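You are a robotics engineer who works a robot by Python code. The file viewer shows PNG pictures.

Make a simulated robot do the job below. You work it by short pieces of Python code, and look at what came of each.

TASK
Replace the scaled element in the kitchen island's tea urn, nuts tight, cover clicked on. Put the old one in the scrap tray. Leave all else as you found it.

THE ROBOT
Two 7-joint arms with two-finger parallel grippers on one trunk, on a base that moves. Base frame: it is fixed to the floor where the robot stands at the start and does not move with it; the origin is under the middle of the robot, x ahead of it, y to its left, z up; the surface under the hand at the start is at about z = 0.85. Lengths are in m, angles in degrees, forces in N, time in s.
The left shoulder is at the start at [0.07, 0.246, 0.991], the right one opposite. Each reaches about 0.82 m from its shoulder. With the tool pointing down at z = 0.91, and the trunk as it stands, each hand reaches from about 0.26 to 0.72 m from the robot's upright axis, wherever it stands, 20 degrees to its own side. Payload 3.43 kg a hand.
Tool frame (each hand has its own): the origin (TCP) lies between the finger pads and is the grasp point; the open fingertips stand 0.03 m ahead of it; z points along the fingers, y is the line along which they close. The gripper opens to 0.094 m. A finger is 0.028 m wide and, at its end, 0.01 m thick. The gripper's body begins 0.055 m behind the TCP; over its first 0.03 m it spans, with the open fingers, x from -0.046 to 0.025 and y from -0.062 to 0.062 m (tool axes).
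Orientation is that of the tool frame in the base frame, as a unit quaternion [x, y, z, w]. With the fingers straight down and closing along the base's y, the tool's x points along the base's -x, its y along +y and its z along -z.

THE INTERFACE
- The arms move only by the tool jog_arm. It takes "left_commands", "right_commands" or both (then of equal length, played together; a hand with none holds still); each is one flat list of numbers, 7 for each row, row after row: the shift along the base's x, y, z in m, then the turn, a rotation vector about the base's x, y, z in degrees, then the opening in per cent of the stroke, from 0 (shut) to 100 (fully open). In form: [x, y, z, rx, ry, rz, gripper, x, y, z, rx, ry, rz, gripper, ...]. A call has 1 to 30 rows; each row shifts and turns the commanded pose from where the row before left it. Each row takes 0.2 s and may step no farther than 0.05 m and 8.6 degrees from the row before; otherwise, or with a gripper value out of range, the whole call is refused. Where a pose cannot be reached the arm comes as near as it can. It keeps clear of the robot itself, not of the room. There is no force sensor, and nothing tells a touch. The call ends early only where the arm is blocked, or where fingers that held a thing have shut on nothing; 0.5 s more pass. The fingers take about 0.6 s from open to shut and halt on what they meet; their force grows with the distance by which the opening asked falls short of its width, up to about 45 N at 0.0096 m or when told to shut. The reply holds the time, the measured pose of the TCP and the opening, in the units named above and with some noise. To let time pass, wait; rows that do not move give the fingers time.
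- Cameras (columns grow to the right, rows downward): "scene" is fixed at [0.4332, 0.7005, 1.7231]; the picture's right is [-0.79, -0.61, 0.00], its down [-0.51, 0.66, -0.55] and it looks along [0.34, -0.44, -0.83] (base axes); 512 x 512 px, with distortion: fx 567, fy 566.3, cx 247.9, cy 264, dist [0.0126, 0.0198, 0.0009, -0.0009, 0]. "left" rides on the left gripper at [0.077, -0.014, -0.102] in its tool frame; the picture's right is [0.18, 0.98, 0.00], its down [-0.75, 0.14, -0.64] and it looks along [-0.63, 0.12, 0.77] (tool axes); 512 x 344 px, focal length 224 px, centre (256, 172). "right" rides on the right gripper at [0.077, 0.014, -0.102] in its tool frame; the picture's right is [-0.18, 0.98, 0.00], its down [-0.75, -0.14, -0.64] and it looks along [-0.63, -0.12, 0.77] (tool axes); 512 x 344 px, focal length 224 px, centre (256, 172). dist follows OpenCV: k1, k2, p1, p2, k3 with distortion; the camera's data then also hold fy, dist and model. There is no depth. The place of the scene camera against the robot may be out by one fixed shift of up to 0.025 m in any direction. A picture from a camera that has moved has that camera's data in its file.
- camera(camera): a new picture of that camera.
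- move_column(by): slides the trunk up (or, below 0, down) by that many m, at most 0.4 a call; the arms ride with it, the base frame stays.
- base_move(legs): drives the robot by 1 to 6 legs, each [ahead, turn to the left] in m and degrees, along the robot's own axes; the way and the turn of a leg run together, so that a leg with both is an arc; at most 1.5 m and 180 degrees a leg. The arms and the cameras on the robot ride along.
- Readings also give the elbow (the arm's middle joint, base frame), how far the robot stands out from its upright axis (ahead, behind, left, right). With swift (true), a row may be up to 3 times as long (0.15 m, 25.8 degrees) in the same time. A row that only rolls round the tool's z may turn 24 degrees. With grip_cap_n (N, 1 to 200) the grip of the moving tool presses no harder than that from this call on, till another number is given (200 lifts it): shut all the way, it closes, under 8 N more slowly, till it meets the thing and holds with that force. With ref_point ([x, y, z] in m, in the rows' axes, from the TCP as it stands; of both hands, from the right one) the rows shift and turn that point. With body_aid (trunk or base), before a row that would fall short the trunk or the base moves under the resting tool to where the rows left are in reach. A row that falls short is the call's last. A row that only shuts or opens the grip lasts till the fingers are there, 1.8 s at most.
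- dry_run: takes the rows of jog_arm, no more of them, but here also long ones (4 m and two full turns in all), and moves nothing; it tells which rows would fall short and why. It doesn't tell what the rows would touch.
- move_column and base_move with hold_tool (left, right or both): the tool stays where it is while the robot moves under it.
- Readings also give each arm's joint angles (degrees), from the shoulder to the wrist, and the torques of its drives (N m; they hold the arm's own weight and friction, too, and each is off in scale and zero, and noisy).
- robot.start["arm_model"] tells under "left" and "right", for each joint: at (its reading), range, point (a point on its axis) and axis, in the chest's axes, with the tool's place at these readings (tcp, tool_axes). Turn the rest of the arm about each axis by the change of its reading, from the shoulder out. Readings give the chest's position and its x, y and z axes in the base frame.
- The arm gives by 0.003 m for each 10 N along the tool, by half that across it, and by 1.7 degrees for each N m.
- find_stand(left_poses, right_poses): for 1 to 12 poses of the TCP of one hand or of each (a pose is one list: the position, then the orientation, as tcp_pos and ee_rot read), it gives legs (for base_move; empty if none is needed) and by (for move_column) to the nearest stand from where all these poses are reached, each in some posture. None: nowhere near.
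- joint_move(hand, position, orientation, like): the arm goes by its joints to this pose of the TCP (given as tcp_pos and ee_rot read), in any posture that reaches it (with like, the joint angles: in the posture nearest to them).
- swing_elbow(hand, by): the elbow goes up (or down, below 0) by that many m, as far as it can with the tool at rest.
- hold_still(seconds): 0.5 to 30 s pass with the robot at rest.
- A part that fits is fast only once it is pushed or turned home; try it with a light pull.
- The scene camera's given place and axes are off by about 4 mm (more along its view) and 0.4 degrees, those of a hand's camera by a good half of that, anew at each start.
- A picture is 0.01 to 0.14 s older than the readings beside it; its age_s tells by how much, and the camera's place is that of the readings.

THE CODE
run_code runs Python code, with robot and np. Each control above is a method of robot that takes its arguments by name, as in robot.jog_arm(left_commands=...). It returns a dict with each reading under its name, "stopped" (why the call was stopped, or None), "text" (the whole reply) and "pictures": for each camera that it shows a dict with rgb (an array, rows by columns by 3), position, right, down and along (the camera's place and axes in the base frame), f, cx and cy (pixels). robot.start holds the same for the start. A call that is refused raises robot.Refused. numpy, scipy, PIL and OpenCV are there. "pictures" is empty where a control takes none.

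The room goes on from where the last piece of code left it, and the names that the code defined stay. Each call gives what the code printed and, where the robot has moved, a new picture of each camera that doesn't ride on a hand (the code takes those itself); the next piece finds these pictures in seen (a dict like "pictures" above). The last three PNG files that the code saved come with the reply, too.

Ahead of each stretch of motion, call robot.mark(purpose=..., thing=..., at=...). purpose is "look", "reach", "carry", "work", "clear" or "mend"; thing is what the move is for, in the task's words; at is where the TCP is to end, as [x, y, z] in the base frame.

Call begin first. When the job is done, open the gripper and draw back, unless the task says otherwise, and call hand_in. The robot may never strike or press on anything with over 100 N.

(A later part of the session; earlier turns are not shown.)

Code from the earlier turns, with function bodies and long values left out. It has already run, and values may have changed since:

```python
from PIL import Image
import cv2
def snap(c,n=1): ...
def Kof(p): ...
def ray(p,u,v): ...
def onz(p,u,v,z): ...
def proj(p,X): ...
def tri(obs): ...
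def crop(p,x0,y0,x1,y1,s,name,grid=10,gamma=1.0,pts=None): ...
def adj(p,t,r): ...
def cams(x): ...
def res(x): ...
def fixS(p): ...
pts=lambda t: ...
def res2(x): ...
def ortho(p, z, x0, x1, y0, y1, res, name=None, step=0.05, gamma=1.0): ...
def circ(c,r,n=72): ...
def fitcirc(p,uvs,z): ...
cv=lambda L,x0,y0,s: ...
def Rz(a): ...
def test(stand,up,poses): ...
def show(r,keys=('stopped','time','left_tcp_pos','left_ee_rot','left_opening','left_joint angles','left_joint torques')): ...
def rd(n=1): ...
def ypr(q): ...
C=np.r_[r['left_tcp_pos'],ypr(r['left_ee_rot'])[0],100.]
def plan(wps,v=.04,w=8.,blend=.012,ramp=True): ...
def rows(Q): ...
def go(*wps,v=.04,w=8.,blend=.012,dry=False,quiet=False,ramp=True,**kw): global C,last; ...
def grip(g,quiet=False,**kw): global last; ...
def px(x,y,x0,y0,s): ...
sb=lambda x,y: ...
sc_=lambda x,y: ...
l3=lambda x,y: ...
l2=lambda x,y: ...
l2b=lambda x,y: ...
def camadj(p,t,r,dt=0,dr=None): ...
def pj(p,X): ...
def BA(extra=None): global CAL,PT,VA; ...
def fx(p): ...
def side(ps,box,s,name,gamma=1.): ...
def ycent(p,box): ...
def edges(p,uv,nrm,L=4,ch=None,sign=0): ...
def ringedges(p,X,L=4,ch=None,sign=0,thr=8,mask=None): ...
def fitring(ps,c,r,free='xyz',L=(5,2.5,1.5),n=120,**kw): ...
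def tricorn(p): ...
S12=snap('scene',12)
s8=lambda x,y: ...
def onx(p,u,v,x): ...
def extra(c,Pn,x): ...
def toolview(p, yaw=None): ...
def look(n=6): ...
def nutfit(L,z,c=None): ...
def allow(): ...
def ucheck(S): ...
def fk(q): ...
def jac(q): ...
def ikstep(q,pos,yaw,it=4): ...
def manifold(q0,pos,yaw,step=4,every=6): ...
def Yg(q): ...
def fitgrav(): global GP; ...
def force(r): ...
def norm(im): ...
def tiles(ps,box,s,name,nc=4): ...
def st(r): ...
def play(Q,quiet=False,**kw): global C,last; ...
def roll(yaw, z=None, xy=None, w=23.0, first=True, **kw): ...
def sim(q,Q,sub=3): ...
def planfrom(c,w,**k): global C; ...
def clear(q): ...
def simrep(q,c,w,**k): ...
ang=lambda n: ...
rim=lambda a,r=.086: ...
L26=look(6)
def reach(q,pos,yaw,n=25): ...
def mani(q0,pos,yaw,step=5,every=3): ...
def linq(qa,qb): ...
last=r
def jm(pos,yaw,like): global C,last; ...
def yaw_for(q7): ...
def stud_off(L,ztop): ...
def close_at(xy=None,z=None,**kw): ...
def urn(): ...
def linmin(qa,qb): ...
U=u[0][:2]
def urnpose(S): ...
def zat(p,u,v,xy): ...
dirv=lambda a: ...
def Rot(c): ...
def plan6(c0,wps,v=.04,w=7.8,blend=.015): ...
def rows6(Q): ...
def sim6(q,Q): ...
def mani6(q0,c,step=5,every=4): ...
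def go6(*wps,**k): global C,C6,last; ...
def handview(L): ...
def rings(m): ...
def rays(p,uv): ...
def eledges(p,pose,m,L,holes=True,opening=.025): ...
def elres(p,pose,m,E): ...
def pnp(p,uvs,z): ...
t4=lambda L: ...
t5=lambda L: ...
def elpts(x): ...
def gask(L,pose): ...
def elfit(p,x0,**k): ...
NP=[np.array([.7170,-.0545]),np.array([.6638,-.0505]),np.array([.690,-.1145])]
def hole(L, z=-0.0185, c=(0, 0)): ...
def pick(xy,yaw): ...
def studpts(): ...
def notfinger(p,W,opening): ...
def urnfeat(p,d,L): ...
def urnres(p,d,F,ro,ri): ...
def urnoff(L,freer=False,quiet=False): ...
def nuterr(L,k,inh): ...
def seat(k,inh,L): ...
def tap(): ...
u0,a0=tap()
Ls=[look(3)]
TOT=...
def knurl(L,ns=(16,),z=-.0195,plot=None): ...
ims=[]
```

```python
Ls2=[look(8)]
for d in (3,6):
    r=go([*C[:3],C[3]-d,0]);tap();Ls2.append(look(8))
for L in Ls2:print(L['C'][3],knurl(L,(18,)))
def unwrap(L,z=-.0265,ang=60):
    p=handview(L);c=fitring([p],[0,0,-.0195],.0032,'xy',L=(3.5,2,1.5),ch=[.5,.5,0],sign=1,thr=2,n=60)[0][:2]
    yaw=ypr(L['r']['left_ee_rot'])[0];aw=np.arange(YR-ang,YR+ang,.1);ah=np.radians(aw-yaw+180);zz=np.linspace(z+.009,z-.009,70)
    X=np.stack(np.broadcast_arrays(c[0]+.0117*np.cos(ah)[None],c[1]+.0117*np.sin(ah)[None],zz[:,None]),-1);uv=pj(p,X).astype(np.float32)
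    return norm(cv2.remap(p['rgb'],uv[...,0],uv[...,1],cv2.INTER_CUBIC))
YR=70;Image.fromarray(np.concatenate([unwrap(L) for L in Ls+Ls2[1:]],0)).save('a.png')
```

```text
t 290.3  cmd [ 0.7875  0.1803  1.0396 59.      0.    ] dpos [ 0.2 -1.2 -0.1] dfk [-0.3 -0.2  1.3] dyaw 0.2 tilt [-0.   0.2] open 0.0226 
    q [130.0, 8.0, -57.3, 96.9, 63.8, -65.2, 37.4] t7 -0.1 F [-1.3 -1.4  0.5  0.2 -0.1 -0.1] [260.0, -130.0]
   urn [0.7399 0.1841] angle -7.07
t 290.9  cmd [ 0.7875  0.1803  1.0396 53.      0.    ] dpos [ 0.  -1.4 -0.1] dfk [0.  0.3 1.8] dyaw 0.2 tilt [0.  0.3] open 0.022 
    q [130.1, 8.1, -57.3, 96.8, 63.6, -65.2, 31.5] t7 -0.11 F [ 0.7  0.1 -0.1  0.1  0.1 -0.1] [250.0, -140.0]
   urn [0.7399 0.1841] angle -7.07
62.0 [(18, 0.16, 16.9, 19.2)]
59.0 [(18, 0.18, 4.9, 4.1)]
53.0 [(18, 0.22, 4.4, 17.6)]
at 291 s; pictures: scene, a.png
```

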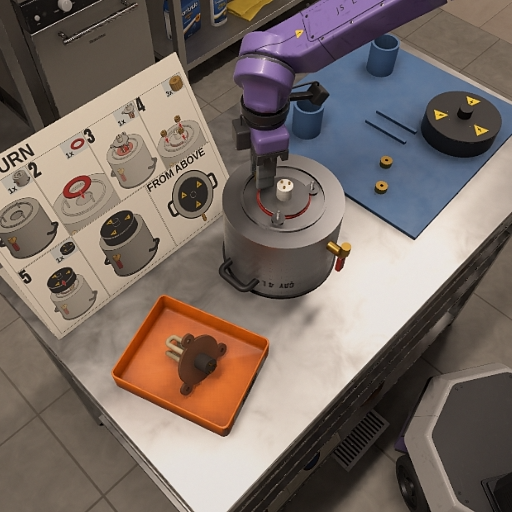

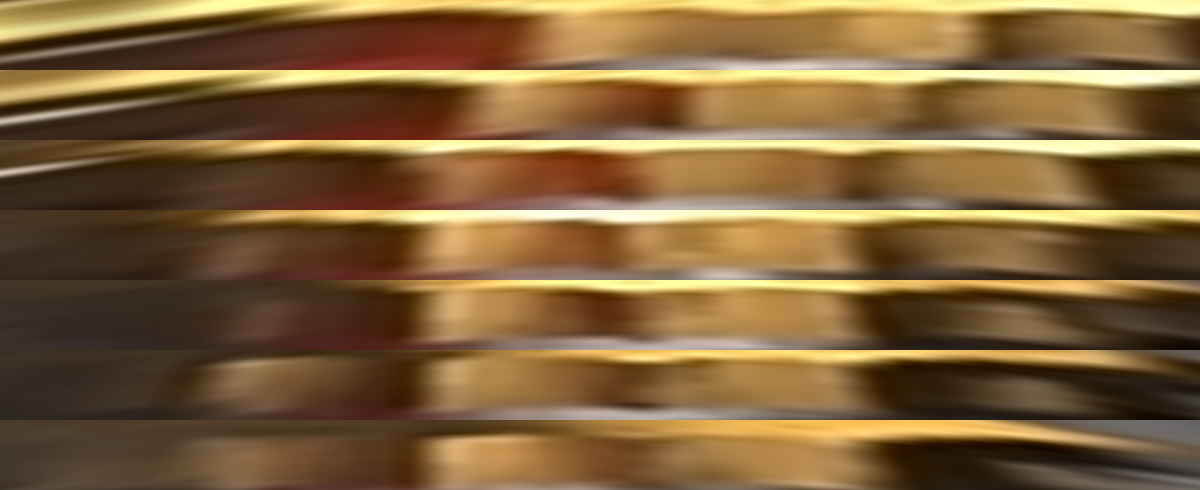

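```python
for d in (4,5,5):
    r=go([*C[:3],C[3]-d,0]);u,an=tap();Ls2.append(look(4))
    if abs(an-a0)>.8:break
YR=55;Image.fromarray(np.concatenate([unwrap(L) for L in Ls2],0)).save('a.png')
```

```text
t 291.6  cmd [ 0.7875  0.1803  1.0396 49.      0.    ] dpos [ 0.3 -1.1 -0.1] dfk [-0.1  0.1  2. ] dyaw 0.8 tilt [-0.1  0.2] open 0.0219 
    q [130.5, 8.3, -57.0, 96.8, 62.8, -64.9, 28.4] t7 -0.31 F [ 0.2  0.6  1.9  0.  -0.  -0.3] [250.0, -140.0]
   urn [0.74   0.1841] angle -7.11
t 292.2  cmd [ 0.7875  0.1803  1.0396 44.      0.    ] dpos [ 0.2 -1.2 -0.1] dfk [-0.3  0.1  1.4] dyaw 1.0 tilt [-0.   0.3] open 0.022 
    q [131.1, 8.7, -56.5, 96.9, 61.7, -64.2, 24.0] t7 -0.39 F [-1.  -0.8 -0.4  0.3 -0.  -0.4] [240.0, -150.0]
   urn [0.74   0.1841] angle -7.08
t 293.0  cmd [ 0.7875  0.1803  1.0396 39.      0.    ] dpos [-0.2 -1.5 -0.2] dfk [-0.2 -0.8  1.8] dyaw 0.8 tilt [-0.2  0.3] open 0.0222 
    q [131.8, 8.9, -56.0, 97.1, 60.6, -63.4, 19.0] t7 -0.47 F [-1.3 -1.7 -1.7  0.3 -0.1 -0.4] [240.0, -160.0]
   urn [0.7399 0.1841] angle -7.07
at 293 s; pictures: scene, a.png
```

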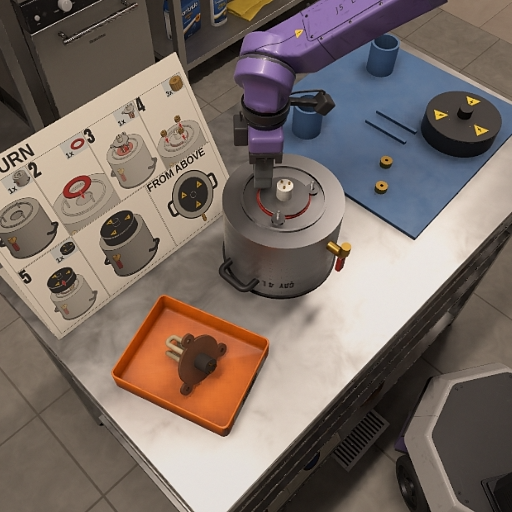

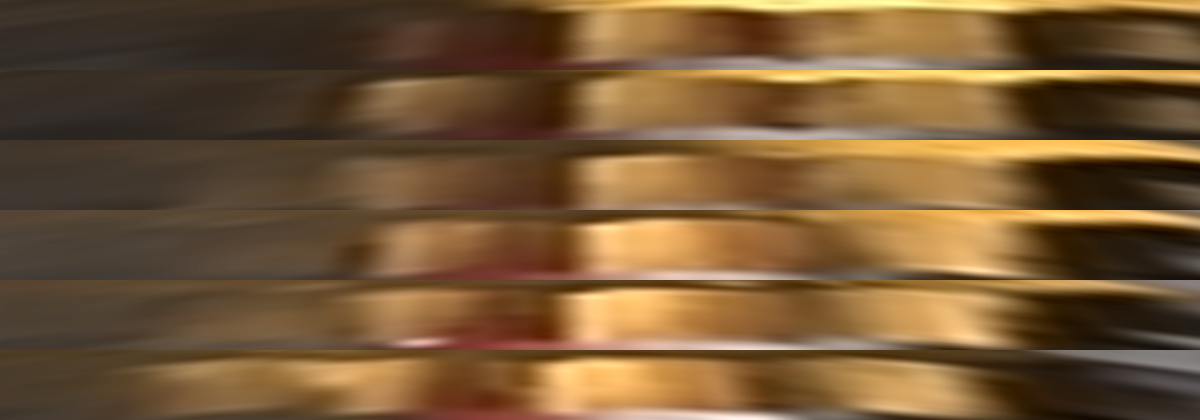

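```python
Ls3=Ls2[-2:];tp=-.47
for d in (5,5,5):
    r=go([*C[:3],C[3]-d,0]);u,an=tap();Ls3.append(look(4));t7=r['left_joint torques'][6]
    if abs(an-a0)>.8 or t7>tp+.06:break
    tp=min(tp,t7)
YR=40;Image.fromarray(np.concatenate([unwrap(L) for L in Ls3],0)).save('a.png')
```

```text
t 293.7  cmd [ 0.7875  0.1803  1.0396 34.      0.    ] dpos [ 0.  -1.3  0.2] dfk [-1.3 -0.3  2. ] dyaw 0.7 tilt [-0.4  0.1] open 0.0226 
    q [131.9, 8.8, -56.1, 97.4, 60.7, -63.3, 13.7] t7 -0.33 F [-1.7  0.3 -0.   0.5  0.  -0.3] [230.0, -160.0]
   urn [0.7399 0.1841] angle -7.06
at 294 s; pictures: scene, a.png
```

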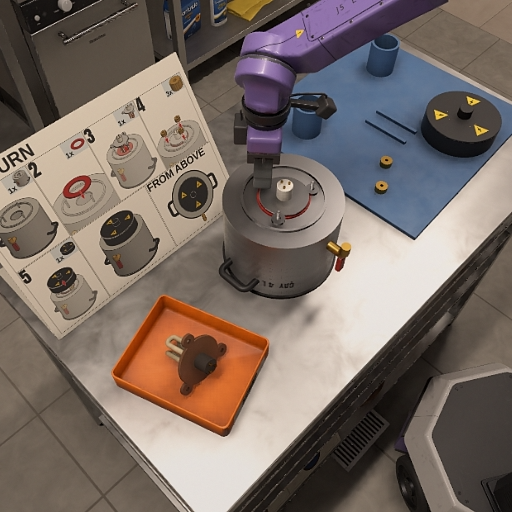

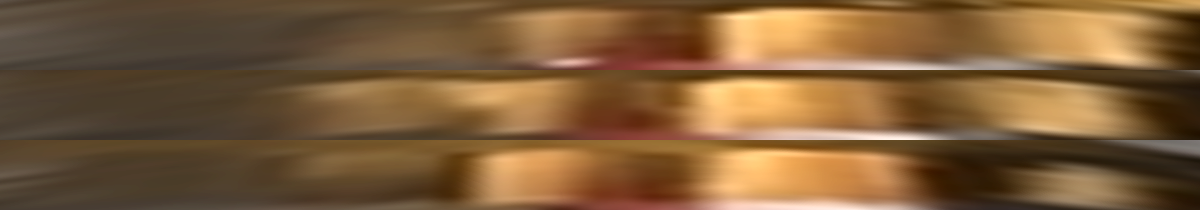

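```python
robot.mark(purpose='clear',thing='first nut',at=[*C[:2],1.09])
grip(36)
NP[1]=np.array([.6638,-.0492]);NP[2]=np.array([.6902,-.1135])
w=[[*C[:2],1.092,36,36],[.68,-.015,1.075,58,38],[*NP[1],1.0,72,38],[*NP[1],.925,82,38]]
print(planfrom(C,w,blend=.008)[:6]);go(*w,dry=True)
robot.mark(purpose='reach',thing='second nut',at=[*NP[1],.891])
go(*w,blend=.008);print(last['left_elbow'])
L58=look(4);S58=snap('scene',12);h=hole(L58,.871-.925);print(h);U=urn()
xy=C[:2]+Rz(C[3]).apply(np.r_[h[0][:2],0])[:2];print(xy)
p=toolview(L58);crop(p,180,60,330,180,5,'a.png',20,.8,pj(p,circ(np.r_[xy,.871],.012,36)))
side([S12,S58],(245,160,325,235),9,'b.png',.9)
```

```text
t 294.2  cmd [ 0.7875  0.1803  1.0396 34.     36.    ] dpos [ 0.2 -1.1 -0.1] dfk [-1.1  0.1  1.5] dyaw 0.2 tilt [ 0.2 -0.2] open 0.0335 
    q [131.9, 9.3, -56.0, 96.9, 60.5, -63.9, 13.6] t7 -0.01 F [ 0.3  0.  -0.1  0.   0.2  0. ] [230.0, -160.0]
[[ 0.7875  0.1803  1.0396 34.     36.    ]
 [ 0.7875  0.1803  1.0613 34.8301 36.    ]
 [ 0.783   0.1721  1.0907 36.9074 36.0844]
 [ 0.7642  0.138   1.0883 40.7662 36.4333]
 [ 0.7452  0.1034  1.0853 44.6573 36.787 ]
 [ 0.7262  0.0689  1.0823 48.5484 37.1408]]
every row is in reach
t 297.2  cmd [ 0.6638 -0.0492  0.925  82.     38.    ] dpos [-0.9 -1.1 -0.9] dfk [-1.5 -0.4  0.7] dyaw -0.0 tilt [-0.1  0.1] open 0.0364 
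    q [132.4, -8.3, -19.1, 116.4, 55.9, -30.9, 76.8] t7 -0.05 F [ 0.7  0.2 -1.  -0.2  0.1 -0. ] [350.0, -100.0]
[0.4957, -0.0647, 1.4053]
(array([ 0.0017, -0.0017, -0.054 ,  0.003 ]), 60, 0.14)
   urn [0.7399 0.1842] (113, 0.11)
[ 0.6657 -0.0478]
at 297 s; pictures: scene, a.png, b.png
```

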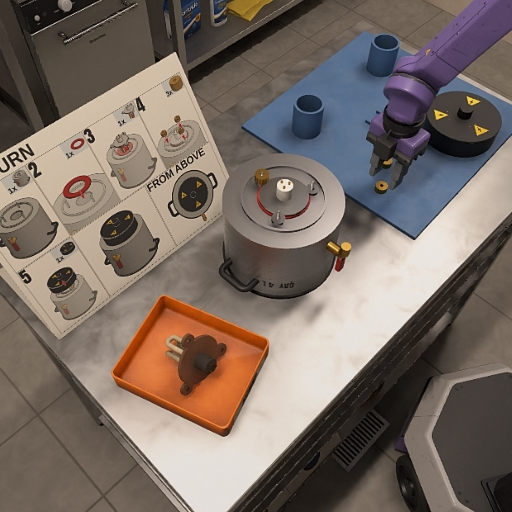

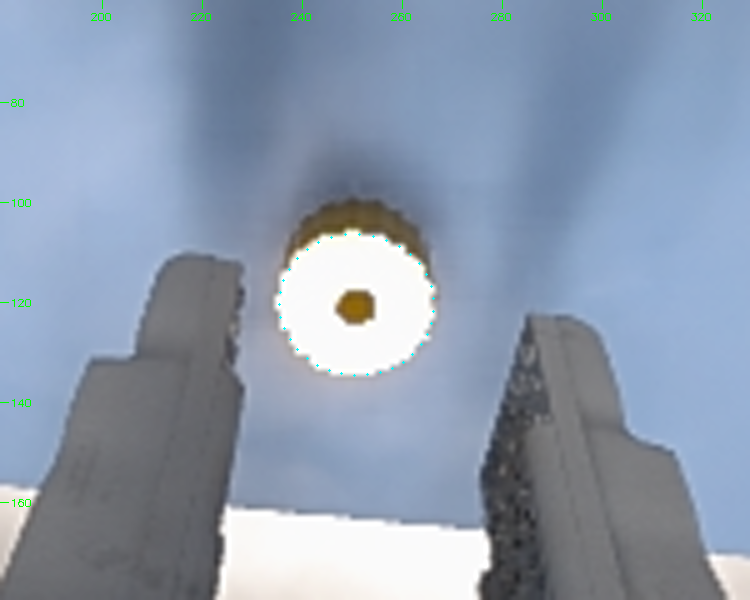

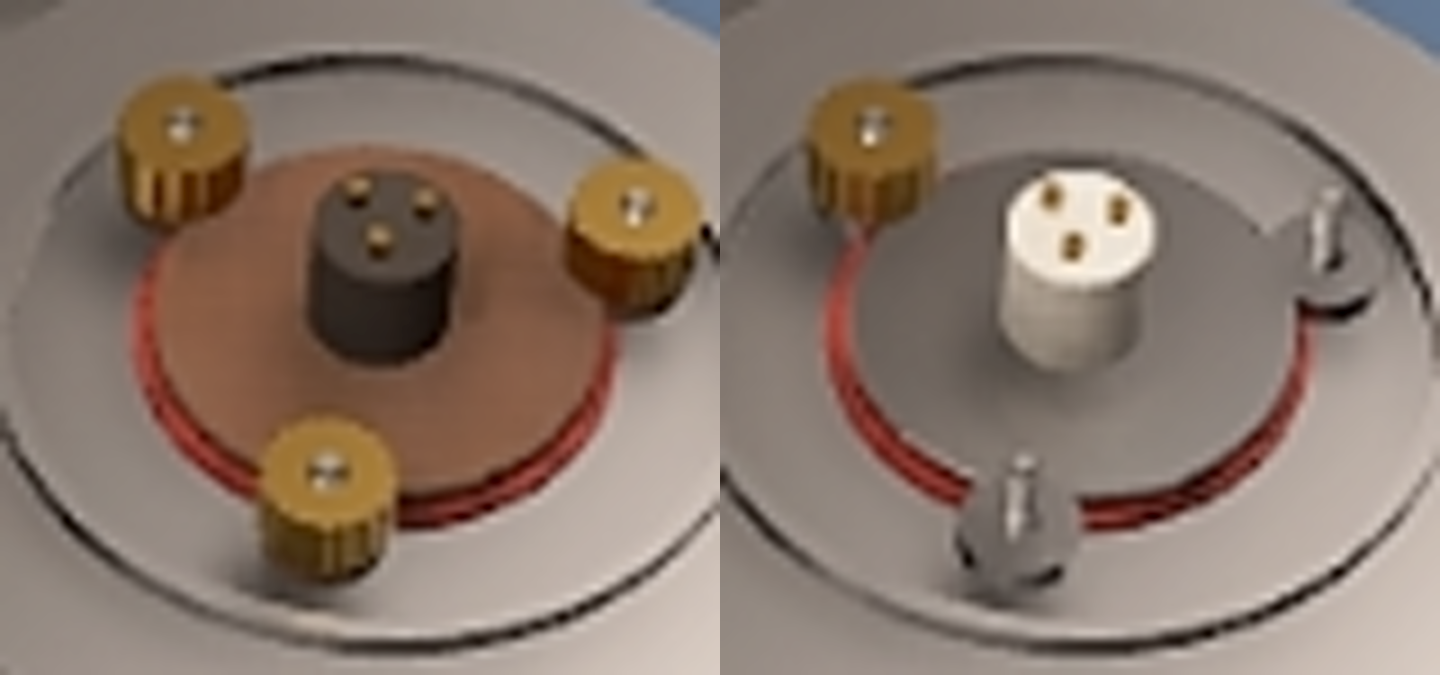

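```python
ST=np.array([np.r_[U+.0477*dirv(a),1.0235] for a in (115.1,-124.9,-4.9)])
Ls=list(pick([.665,-.0487],82));inh=hole(Ls[1],-.020)[0][:2]
SB=ST[0][:2].copy()
w=[[*C[:2],.92,87,0],[.67,-.02,1.07,135,0],[.70,.17,1.097,180,0],[*SB,1.09,192,0],[*SB,1.068,195,0]]
q_=simrep(last['left_joint angles'],C,w,blend=.008);go(*w,dry=True)
tiles(Ls,(205,85,301,175),4,'a.png',2)
print(sim(q_,planfrom(w[-1],[[*SB,1.043,195,0],[*SB,1.043,-145,0]]))[-1].round(0))
```

```text
t 298.4  cmd [ 0.665  -0.0487  0.8912 82.     35.    ] dpos [ 0.7 -1.6  0.7] dfk [ 0.2 -0.7  1.9] dyaw -0.0 tilt [-0.1  0.1] open 0.0333 
    q [126.9, -5.4, -17.8, 113.2, 56.2, -26.8, 74.1] t7 -0.06 F [ 1.3  0.1 -2.  -0.1  0.2 -0. ] [350.0, -100.0]
open (array([ 0.001 ,  0.0013, -0.02  ,  0.003 ]), 60, 0.14)
t 299.0  cmd [ 0.6641 -0.0478  0.8912 82.      0.    ] dpos [-0.6 -0.8  0.7] dfk [-0.1 -0.5  2. ] dyaw -0.0 tilt [-0.1  0.1] open 0.0225 
    q [127.1, -5.2, -17.7, 113.6, 56.2, -26.4, 73.6] t7 0.01 F [ 0.7  0.4  0.6 -0.   0.2  0. ] [350.0, -100.0]
shut (array([ 0.0005,  0.0004, -0.02  ,  0.003 ]), 60, 0.13)
end [139.   6. -65. 110.  61. -64. 162.] elbow [0.52 0.02 1.44] clear 0.178 margin [ 21.   2.  81.  21. 103.  98.  10.]
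every row is in reach
[ 205.   49.  -55.  111.  -40.  -70. -102.]
at 299 s; pictures: scene, a.png
```

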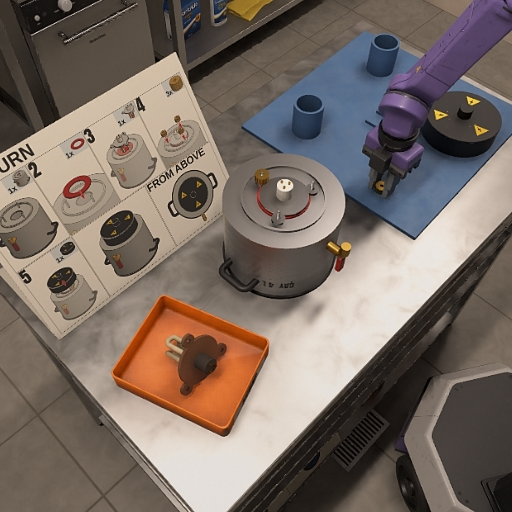

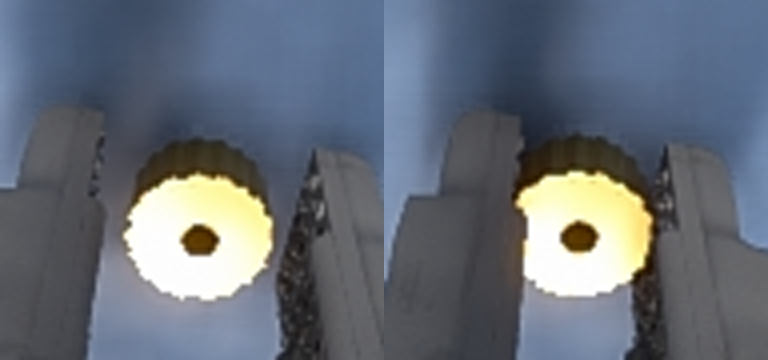

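```python
robot.mark(purpose='carry',thing='second nut',at=[*SB,1.044])
go(*w,blend=.008);print(last['left_elbow'])
L59=look(5);urn();e=nuterr(L59,0,inh)
p=toolview(L59);crop(p,150,50,360,205,5,'b.png',20,.8,pj(p,studpts()+urnoff(L59,quiet=True)))
if np.linalg.norm(e)<.004:
    Ls=seat(0,inh,L59);tiles(Ls,(205,85,301,175),5,'a.png',3)
```

```text
t 302.8  cmd [  0.7197   0.2274   1.068  195.       0.    ] dpos [ 1.2  0.6 -0.6] dfk [0.3 2.9 0.3] dyaw -0.2 tilt [ 0.1 -0. ] open 0.0225 
    q [142.5, 8.0, -63.1, 110.2, 55.1, -60.3, 164.2] t7 -0.09 F [-0.4 -0.8  1.1  0.1 -0.2 -0.1] [360.0, -10.0]
[0.5169, 0.0396, 1.4478]
   urn [0.74   0.1843] (101, 0.14)
urn offset mm [ 0.4 -2.1 -0.7] dz prior 1.1 [40, 26, 49] 0.25
   stud-nut mm [ 0.7 -1.6]
urn offset mm [ 0.4 -2.1 -0.7] dz prior 1.1 [40, 26, 49] 0.25
   stud-nut mm [ 0.7 -1.6]
t 304.0  cmd [  0.7202   0.2263   1.0598 195.       0.    ] dpos [-0.8 -0.1 -1.8] dfk [-0.7  1.2  0. ] dyaw -0.3 tilt [ 0.1 -0.1] open 0.0225 
    q [141.9, 8.4, -62.2, 110.6, 55.4, -58.9, 163.5] t7 -0.06 F [ 0.1  0.2 -0.4 -0.1 -0.1 -0. ] [360.0, -10.0]
urn offset mm [ 1.3 -0.7  0.8] dz prior 1.8 [33, 26, 44] 0.17
   stud-nut mm [1.2 0.9]
t 304.5  cmd [  0.7213   0.2272   1.0592 195.       0.    ] dpos [ 0.2  0.6 -1.2] dfk [0.1 1.4 0.3] dyaw -0.3 tilt [ 0.1 -0.1] open 0.0225 
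    q [141.8, 8.8, -62.2, 110.1, 55.4, -59.0, 163.6] t7 -0.05 F [ 0.2  0.4  1.3 -0.1  0.  -0. ] [360.0, -10.0]
urn offset mm [ 0.5 -1.6 -1.7] dz prior 1.4 [41, 25, 51] 0.33
   stud-nut mm [-0.8 -0.9]
t 305.6  cmd [  0.7207   0.2266   1.052  195.       0.    ] dpos [-0.4  0.9 -0.6] dfk [-0.2  1.   1.4] dyaw -0.3 tilt [ 0.3 -0. ] open 0.0225 
    q [140.4, 8.7, -62.1, 110.3, 57.1, -58.9, 162.5] t7 0.01 F [ 1.8 -1.4  0.8  0.   0.   0. ] [360.0, -10.0]
urn offset mm [ 0.9 -1.7 -0.2] dz prior 0.5 [40, 24, 47] 0.25
   stud-nut mm [ 0.2 -0.3]
t 306.7  cmd [  0.7207   0.2266   1.0432 195.       0.    ] dpos [ 0.3  0.  -0.5] dfk [-0.9  0.8  1.8] dyaw 0.2 tilt [0.2 0.1] open 0.0225 
    q [139.7, 9.3, -61.4, 110.5, 57.3, -57.5, 162.1] t7 0.03 F [ 1.2 -4.3 -0.9  0.1 -0.1  0.1] [360.0, -10.0]
urn offset mm [ 1.4 -2.2 -0.9] dz prior 0.2 [38, 25, 39] 0.26
   stud-nut mm [ 0.7 -0.8]
   urn [0.74   0.1842] (108, 0.17)
at 307 s; pictures: scene, b.png, a.png
```

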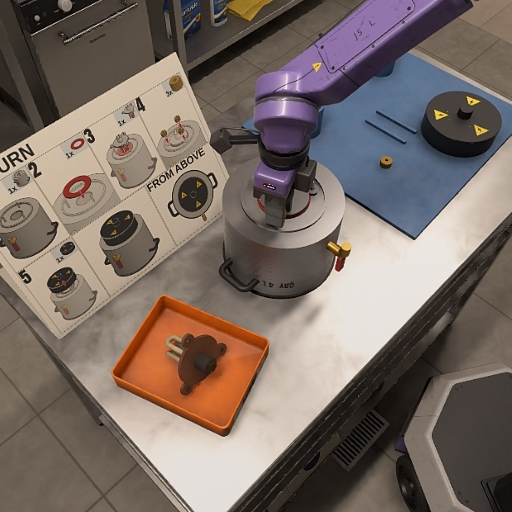

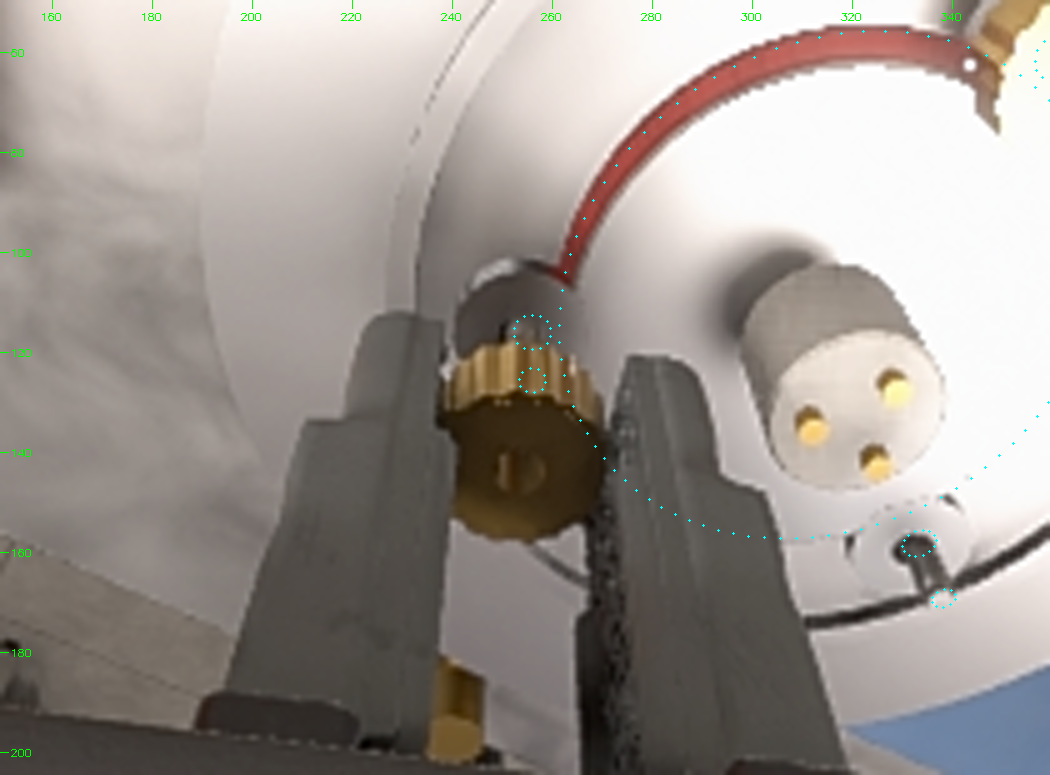

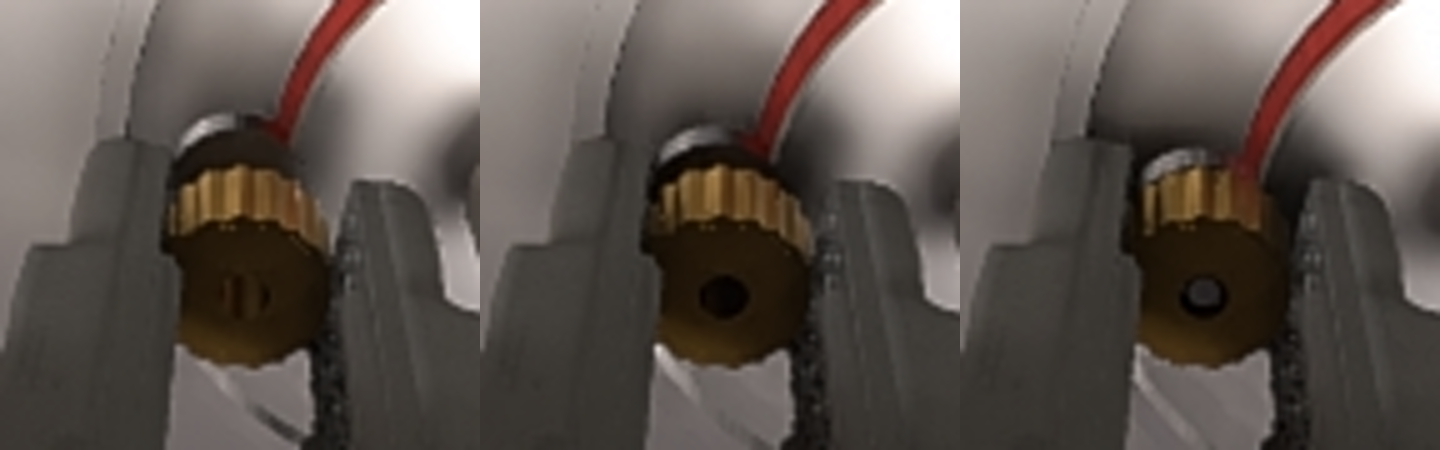

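```python
def sync():
    d=(ypr(last['left_ee_rot'])[0]-C[3]+180)%360-180
    if abs(d)>2.5: C[3]+=d;print('yaw short by',d)
def rundown(xy,lo,hi):
    global TOT
    u0=urn();TOT=0;out=[]
    for k in range(4):
        if k: grip(0,quiet=True)
        y0=C[3];r=roll(lo,z=(1.0412,1.0413,1.0405,1.0398)[k],xy=xy);sync();TOT+=y0-C[3];print(TOT);u=urn();out.append(look(3))
        if np.linalg.norm(u-u0)>.0015 or r['left_joint torques'][6]<-.2: print('check');break
        if k<3:
            grip(34,quiet=True);roll(hi,z=1.0425-.0008*k);sync()
    return out
robot.mark(purpose='work',thing='second nut',at=[*C[:2],1.0395])
Ls=rundown([.7202,.2272],-138,205)
tiles(Ls,(225,105,281,165),7,'a.png',4)
```

```text
urn [0.74   0.1842] (111, 0.17)
t 310.4  cmd [   0.7202    0.2272    1.0412 -138.        0.    ] dpos [-0.4 -0.4  0.7] dfk [-0.5  0.9  2.6] dyaw -0.1 tilt [ 0.2 -0.1] open 0.0224 
    q [162.3, 23.7, -53.1, 110.5, 13.4, -47.1, -144.3] t7 -0.05 F [-1.1 -1.5 -1.3  0.  -0.1 -0. ] [40.0, -350.0]
333.0
   urn [0.74   0.1841] (101, 0.17)
t 314.8  cmd [  0.7202   0.2272   1.0425 205.      34.    ] dpos [-2.  -1.4  0.6] dfk [-1.4  0.4  2.2] dyaw 0.1 tilt [ 0.2 -0.2] open 0.0315 
    q [124.1, 2.2, -69.7, 110.8, 81.6, -71.9, 164.7] t7 0.02 F [ 0.5 -0.4 -0.   0.1  0.   0.1] [360.0, 0.0]
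t 319.5  cmd [   0.7202    0.2272    1.0413 -138.        0.    ] dpos [-0.7 -1.1  0. ] dfk [-0.5  0.6  0.8] dyaw -0.7 tilt [0.3 0. ] open 0.0218 
    q [160.4, 22.7, -53.3, 110.5, 16.4, -46.9, -147.0] t7 0.02 F [ 2.4 -0.5  1.7  0.   0.1  0.1] [40.0, -350.0]
676.0
   urn [0.74   0.1841] (107, 0.18)
t 324.1  cmd [  0.7202   0.2272   1.0417 205.      34.    ] dpos [-0.1  0.4 -1.1] dfk [0.1 0.7 1.3] dyaw -0.2 tilt [ 0.2 -0.2] open 0.0316 
    q [124.2, 2.6, -69.3, 110.4, 81.1, -71.4, 164.8] t7 0.06 F [ 0.2  0.2 -0.2 -0.   0.1  0.1] [360.0, 0.0]
t 328.5  cmd [   0.7202    0.2272    1.0405 -138.        0.    ] dpos [ 0.7 -0.5 -0.5] dfk [-0.3  1.1  0.7] dyaw -0.1 tilt [0.2 0.3] open 0.0228 
    q [159.0, 21.9, -53.7, 110.5, 19.2, -46.8, -148.7] t7 -0.08 F [-0.9 -1.9  1.2 -0.1  0.  -0. ] [40.0, -350.0]
1019.0
   urn [0.74   0.1838] (104, 0.18)
t 332.9  cmd [  0.7202   0.2272   1.0409 205.      34.    ] dpos [-0.6 -0.5 -1.2] dfk [-0.9  0.8  0.2] dyaw -0.2 tilt [0.2 0.1] open 0.0318 
    q [122.9, 2.2, -69.8, 110.6, 82.8, -72.3, 164.2] t7 0.02 F [ 0.2 -0.4  0.8  0.   0.   0.1] [360.0, 0.0]
t 337.3  cmd [   0.7202    0.2272    1.0398 -138.        0.    ] dpos [ 0.2 -1.6 -0.4] dfk [-1.1  0.2  1.4] dyaw 0.1 tilt [ 0.4 -0. ] open 0.0217 
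    q [157.3, 20.6, -54.2, 110.7, 23.0, -47.1, -151.4] t7 -0.05 F [-0.  -1.7  3.4 -0.1  0.  -0. ] [40.0, -350.0]
1362.0
   urn [0.7401 0.1838] (103, 0.19)
at 337 s; pictures: scene, a.png
```

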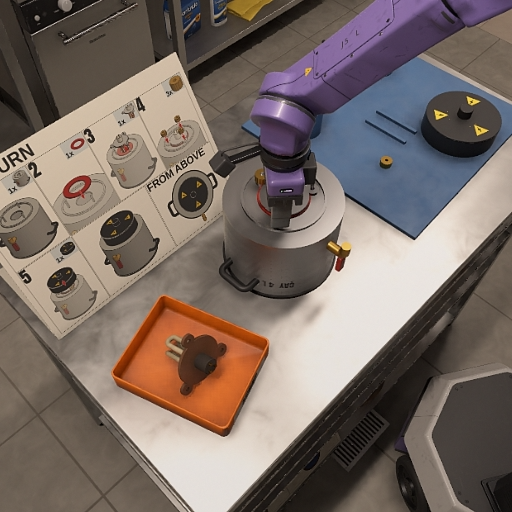

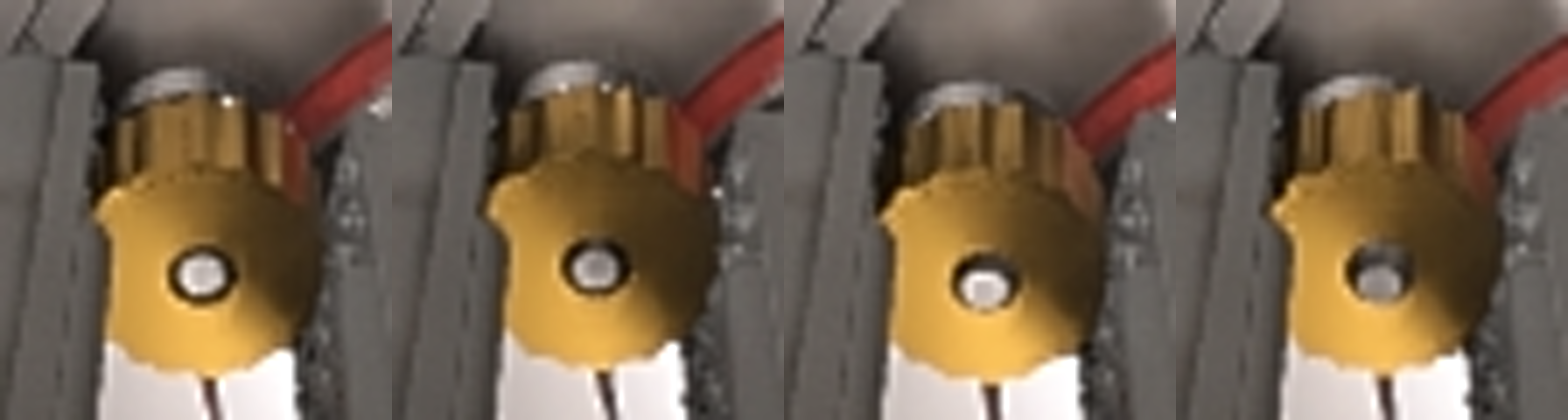

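```python
def tighten(start,xy,nmax=9):
    global TOT,YR
    grip(34,quiet=True);roll(start,z=1.0398,xy=xy);u0,a0=tap();grip(0)
    d=1432-TOT;roll(C[3]-d);TOT+=d;out=[look(3)];hard=0
    for k in range(nmax):
        r=go([*C[:3],C[3]-15,0],w=5.01,ramp=False);TOT+=15;print(TOT);u,an=tap();out.append(look(3))
        if hard or r['left_joint torques'][6]<-.25: hard+=1
        if hard>=4 or abs(an-a0)>1.5:break
    YR=C[3]+22;Image.fromarray(np.concatenate([unwrap(L) for L in out],0)).save('a.png');return out
Ls=tighten(160,[.7205,.2269])
tiles(Ls[-4:],(225,105,281,165),7,'b.png',4)
```

```text
t 341.3  cmd [  0.7205   0.2269   1.0398 160.      34.    ] dpos [-1.7 -0.6 -0.4] dfk [-0.3  0.3  0.9] dyaw -0.1 tilt [0.3 0.3] open 0.0318 
    q [124.3, 2.6, -68.8, 110.5, 80.5, -70.5, 119.9] t7 0.03 F [-0.1 -0.4  0.7  0.1 -0.1  0.1] [330.0, -50.0]
   urn [0.74  0.184] angle -6.92
t 341.9  cmd [  0.7205   0.2269   1.0398 160.       0.    ] dpos [ 0.  -1.3  0.5] dfk [-0.1  0.5  0.9] dyaw 0.1 tilt [0.3 0.3] open 0.0226 
    q [124.3, 2.6, -68.8, 110.5, 80.5, -70.4, 119.9] t7 -0.07 F [ 1.1 -0.7 -1.  -0.2  0.  -0. ] [330.0, -50.0]
t 343.3  cmd [ 0.7205  0.2269  1.0398 90.      0.    ] dpos [-0.3 -1.  -0.1] dfk [-0.9  0.4  0.8] dyaw 0.2 tilt [-0.2  0.6] open 0.0226 
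    q [128.4, 4.0, -66.6, 111.0, 75.1, -65.9, 50.5] t7 -0.11 F [ 0.2  0.4 -0.3 -0.1 -0.1 -0.1] [260.0, -120.0]
t 344.4  cmd [ 0.7205  0.2269  1.0398 75.      0.    ] dpos [-0.5 -1.1 -0.2] dfk [-1.6  0.1  1.6] dyaw 0.2 tilt [-0.2  0.5] open 0.0219 
    q [129.6, 4.3, -66.1, 111.2, 73.5, -64.9, 35.8] t7 -0.14 F [-0.6 -0.5 -1.3  0.1  0.  -0.1] [250.0, -130.0]
1447.0
   urn [0.7398 0.1837] angle -6.80
t 345.8  cmd [ 0.7205  0.2269  1.0398 60.      0.    ] dpos [-0.7 -1.  -0.2] dfk [-1.6 -0.2  0.6] dyaw 0.3 tilt [-0.1  0.3] open 0.0218 
    q [130.7, 5.0, -65.4, 111.1, 71.9, -63.9, 21.3] t7 -0.17 F [ 0.4 -0.3  2.2 -0.3 -0.2 -0.1] [230.0, -150.0]
1462.0
   urn [0.7398 0.1837] angle -6.79
t 347.6  cmd [ 0.7205  0.2269  1.0398 45.      0.    ] dpos [-0.7 -0.8 -0.2] dfk [-2.2  0.   0.5] dyaw 0.3 tilt [0.1 0.2] open 0.0219 
    q [131.9, 5.6, -64.8, 111.1, 70.0, -62.9, 6.9] t7 -0.32 F [ 1.8 -1.2  3.6  0.1 -0.4 -0.3] [220.0, -160.0]
1477.0
   urn [0.7398 0.1837] angle -6.79
t 348.6  cmd [ 0.7205  0.2269  1.0398 30.      0.    ] dpos [-0.6 -0.2 -0.4] dfk [-1.3  0.2  1.1] dyaw 0.9 tilt [0.  0.1] open 0.0225 
    q [133.2, 6.3, -64.2, 110.9, 68.1, -61.9, -6.9] t7 -0.47 F [ 2.8 -2.1  3.9 -0.1 -0.3 -0.4] [200.0, -180.0]
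1492.0
   urn [0.7399 0.1837] angle -6.79
t 349.7  cmd [ 0.7205  0.2269  1.0398 15.      0.    ] dpos [-0.2 -0.2 -0.1] dfk [-0.7 -0.1  1.8] dyaw 0.6 tilt [-0.1  0.2] open 0.0227 
    q [134.5, 6.8, -63.5, 110.8, 65.8, -60.7, -21.3] t7 -0.25 F [ 2.3 -3.7  1.7 -0.1 -0.2 -0.2] [190.0, -190.0]
1507.0
   urn [0.7398 0.1838] angle -6.76
t 351.0  cmd [0.7205 0.2269 1.0398 0.     0.    ] dpos [-0.7  0.1  0.5] dfk [-0.9  0.8  1.8] dyaw 0.6 tilt [-0.1  0. ] open 0.0219 
    q [135.9, 7.6, -63.0, 110.9, 64.0, -59.5, -35.9] t7 -0.34 F [-1.6 -1.5  2.9  0.3 -0.1 -0.3] [170.0, -210.0]
1522.0
   urn [0.7398 0.1837] angle -6.79
at 351 s; pictures: scene, a.png, b.png
```

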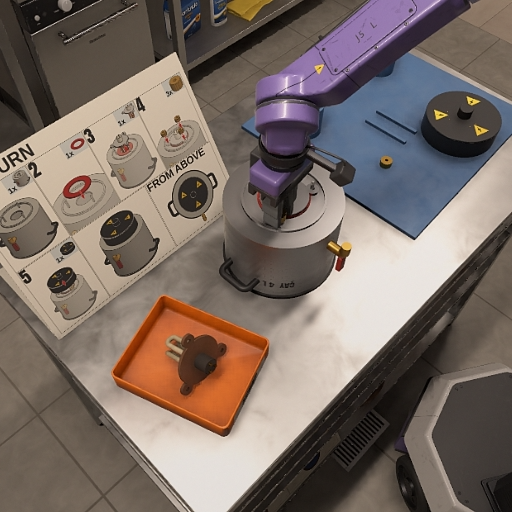

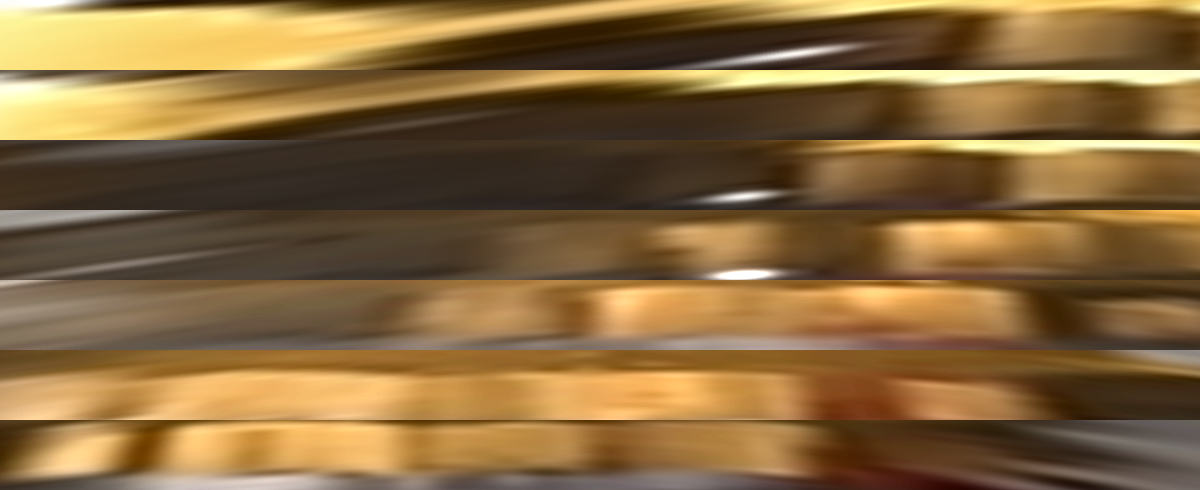

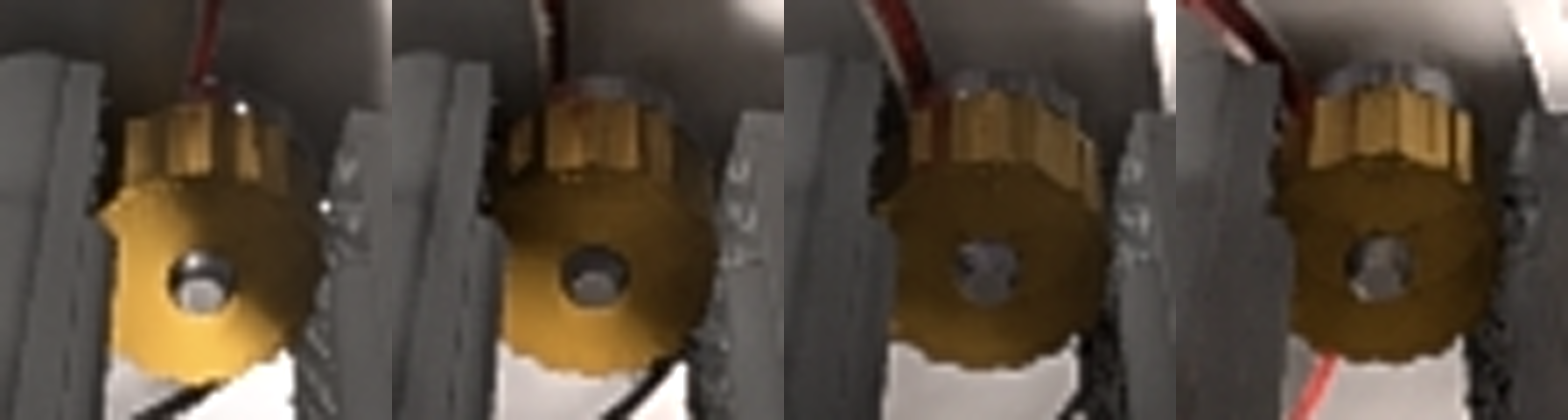

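```python
go([*C[:3],C[3]-10,0],w=5.01,ramp=False);tap()
robot.mark(purpose='clear',thing='second nut',at=[*C[:2],1.09])
grip(36)
w=[[*C[:2],1.095,-5,36],[.695,-.08,1.075,45,38],[*NP[2],1.0,62,38],[*NP[2],.925,76,38]]
go(*w,dry=True)
robot.mark(purpose='reach',thing='third nut',at=[*NP[2],.891])
go(*w,blend=.008);print(last['left_elbow'])
L60=look(4);S60=snap('scene',12);h=hole(L60,.871-.925);print(h);U,an=tap()
xy=C[:2]+Rz(C[3]).apply(np.r_[h[0][:2],0])[:2];print(xy,xy+np.array(last['left_tcp_pos'][:2])-C[:2])
p=toolview(L60);crop(p,180,60,330,180,5,'a.png',20,.8,pj(p,circ(np.r_[xy,.871],.012,36)))
side([S12,S60],(245,160,325,235),9,'b.png',.9)
Sx=fx(S60);print([fitring([Sx],np.r_[s_[:2],1.0205],.0117,'xy',L=(3,2,1.5))[0][:2] for s_ in ST[[0,2]]])
```

```text
t 351.9  cmd [  0.7205   0.2269   1.0398 -10.       0.    ] dpos [ 0.8 -0.6 -0.3] dfk [0.2 0.3 1.8] dyaw 0.8 tilt [-0.1  0.1] open 0.0226 
    q [137.2, 8.3, -62.2, 110.7, 61.6, -58.3, -44.5] t7 -0.41 F [ 0.3 -1.1  1.5  0.2  0.  -0.4] [160.0, -220.0]
   urn [0.7398 0.1837] angle -6.80
t 353.3  cmd [  0.7205   0.2269   1.0398 -10.      36.    ] dpos [ 0.3 -0.6 -0.7] dfk [-0.1  0.6  0.9] dyaw -0.2 tilt [-0.1 -0. ] open 0.0335 
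    q [137.3, 8.5, -62.1, 110.7, 61.4, -58.1, -45.6] t7 -0.07 F [ 0.3  0.3 -0.2 -0.1  0.  -0. ] [160.0, -220.0]
every row is in reach
t 357.6  cmd [ 0.6902 -0.1135  0.925  76.     38.    ] dpos [ 0.3 -1.3  4.2] dfk [-0.4 -1.   5.4] dyaw 0.0 tilt [-0.3  0.2] open 0.0366 
    q [129.0, -10.6, -15.8, 103.9, 46.4, -37.5, 90.1] t7 -0.06 F [ 0.8  0.8 -0.3 -0.2  0.1 -0. ] [350.0, -70.0]
[0.4907, -0.0816, 1.3882]
(array([-0.0002, -0.0004, -0.054 ,  0.0029]), 60, 0.13)
   urn [0.7398 0.1837] angle -6.78
[ 0.6905 -0.1138] [ 0.6908 -0.1151]
[array([0.72  , 0.2269]), array([0.7878, 0.1788])]
at 358 s; pictures: scene, a.png, b.png
```

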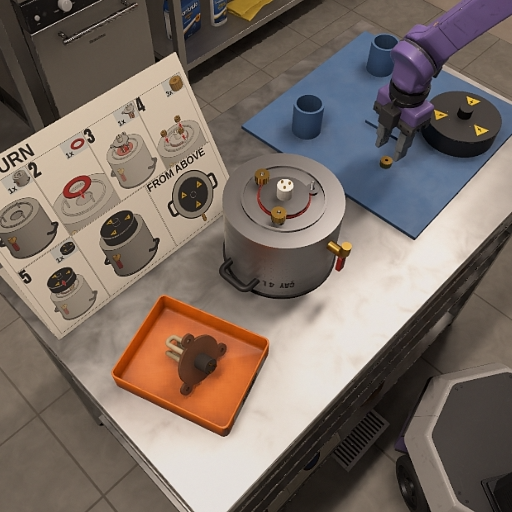

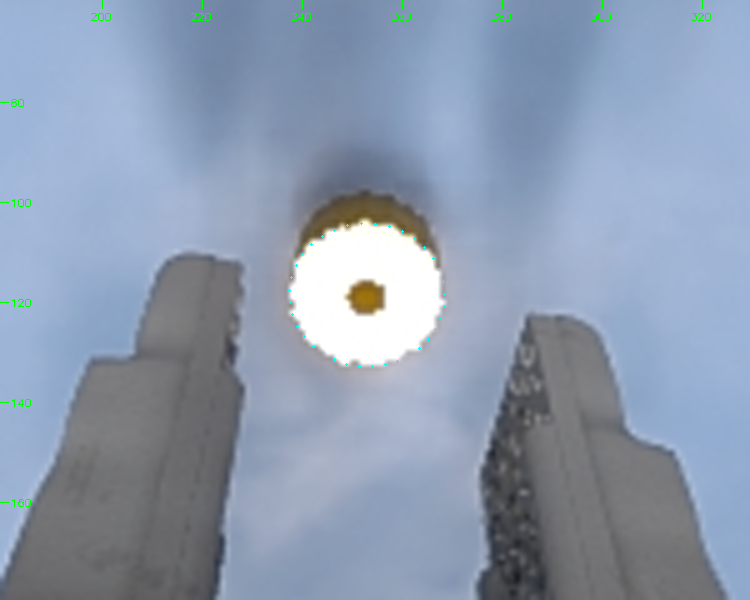

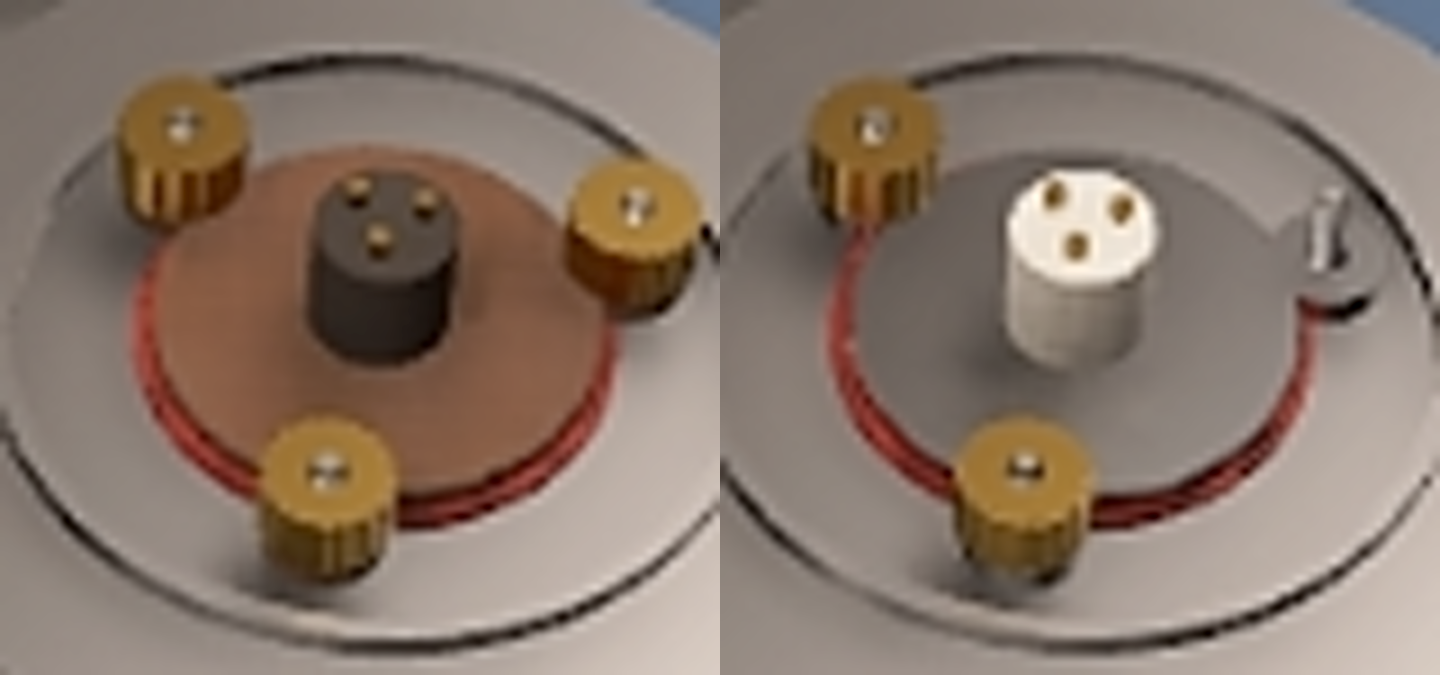

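```python
xy=np.array([.6908,-.1131])
go([*xy,C[2]-.018,76,37],[*xy,.8912,76,35],v=.018,blend=.005)
dz=fk(last['left_joint angles'])[0][2]-C[2]-.002
L=look(4);h=hole(L,-.020-dz);print('open',h,dz,last['trunk travel left (down, up)']);d=Rz(C[3]).apply(np.r_[h[0][:2],0])[:2]
close_at(C[:2]+d*.8 if .0008<np.linalg.norm(d)<.004 else None,C[2]-dz if dz>.0015 else None)
L61=look(4);h=hole(L61,-.020);print('shut',h);inh=h[0][:2]
tiles([L,L61],(205,85,301,175),4,'a.png',2)
ST=np.array([np.r_[U+.0477*dirv(a),1.0235] for a in (115.1,-124.9,-4.9)]);SC_=ST[1][:2].copy();print(SC_)
w=[[*C[:2],.92,82,0],[.692,-.08,1.07,125,0],[.71,.10,1.09,168,0],[*SC_,1.085,176,0],[*SC_,1.068,178,0]]
q_=simrep(last['left_joint angles'],C,w,blend=.008);go(*w,dry=True)
print(sim(q_,planfrom(w[-1],[[*SC_,1.043,178,0],[*SC_,1.043,-155,0]]))[::6].round(0))
```

```text
t 358.7  cmd [ 0.6908 -0.1131  0.8912 76.     35.    ] dpos [ 2.  -1.9  2.6] dfk [0.1 0.7 3.1] dyaw -0.2 tilt [-0.1  0.2] open 0.0338 
    q [123.3, -8.7, -15.1, 101.2, 46.3, -33.3, 87.8] t7 -0.06 F [ 1.5 -0.1 -1.3  0.   0.2 -0. ] [350.0, -90.0]
open (array([-0.0002,  0.0002, -0.0211,  0.0029]), 60, 0.17) 0.0011032236828706372 [-0.811, 0.029]
t 359.4  cmd [ 0.6908 -0.1131  0.8912 76.      0.    ] dpos [0.2 0.2 0.5] dfk [-0.8  0.5  3.2] dyaw -0.2 tilt [-0.1  0.2] open 0.0227 
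    q [123.4, -8.8, -15.0, 101.4, 46.3, -33.1, 87.8] t7 0.01 F [ 0.7 -1.  -1.8  0.   0.2  0. ] [350.0, -90.0]
shut (array([-0.0009,  0.0003, -0.02  ,  0.003 ]), 60, 0.17)
[0.7125 0.1446]
end [143.  -3. -55. 116.  57. -59. 156.] elbow [ 0.48 -0.01  1.45] clear 0.213 margin [ 22.   3.  92.  27. 107. 101.  16.]
every row is in reach
[[142.  -2. -53. 116.  58. -56. 154.]
 [147.   4. -49. 116.  47. -50. 113.]
 [154.  10. -46. 116.  31. -46.  75.]
 [161.  17. -42. 116.  13. -44.  42.]
 [168.  25. -40. 116.  -6. -46.  10.]
 [177.  35. -38. 116. -23. -52. -21.]
 [187.  45. -39. 116. -36. -61. -55.]
 [198.  53. -41. 116. -44. -71. -93.]]
at 359 s; pictures: scene, a.png
```

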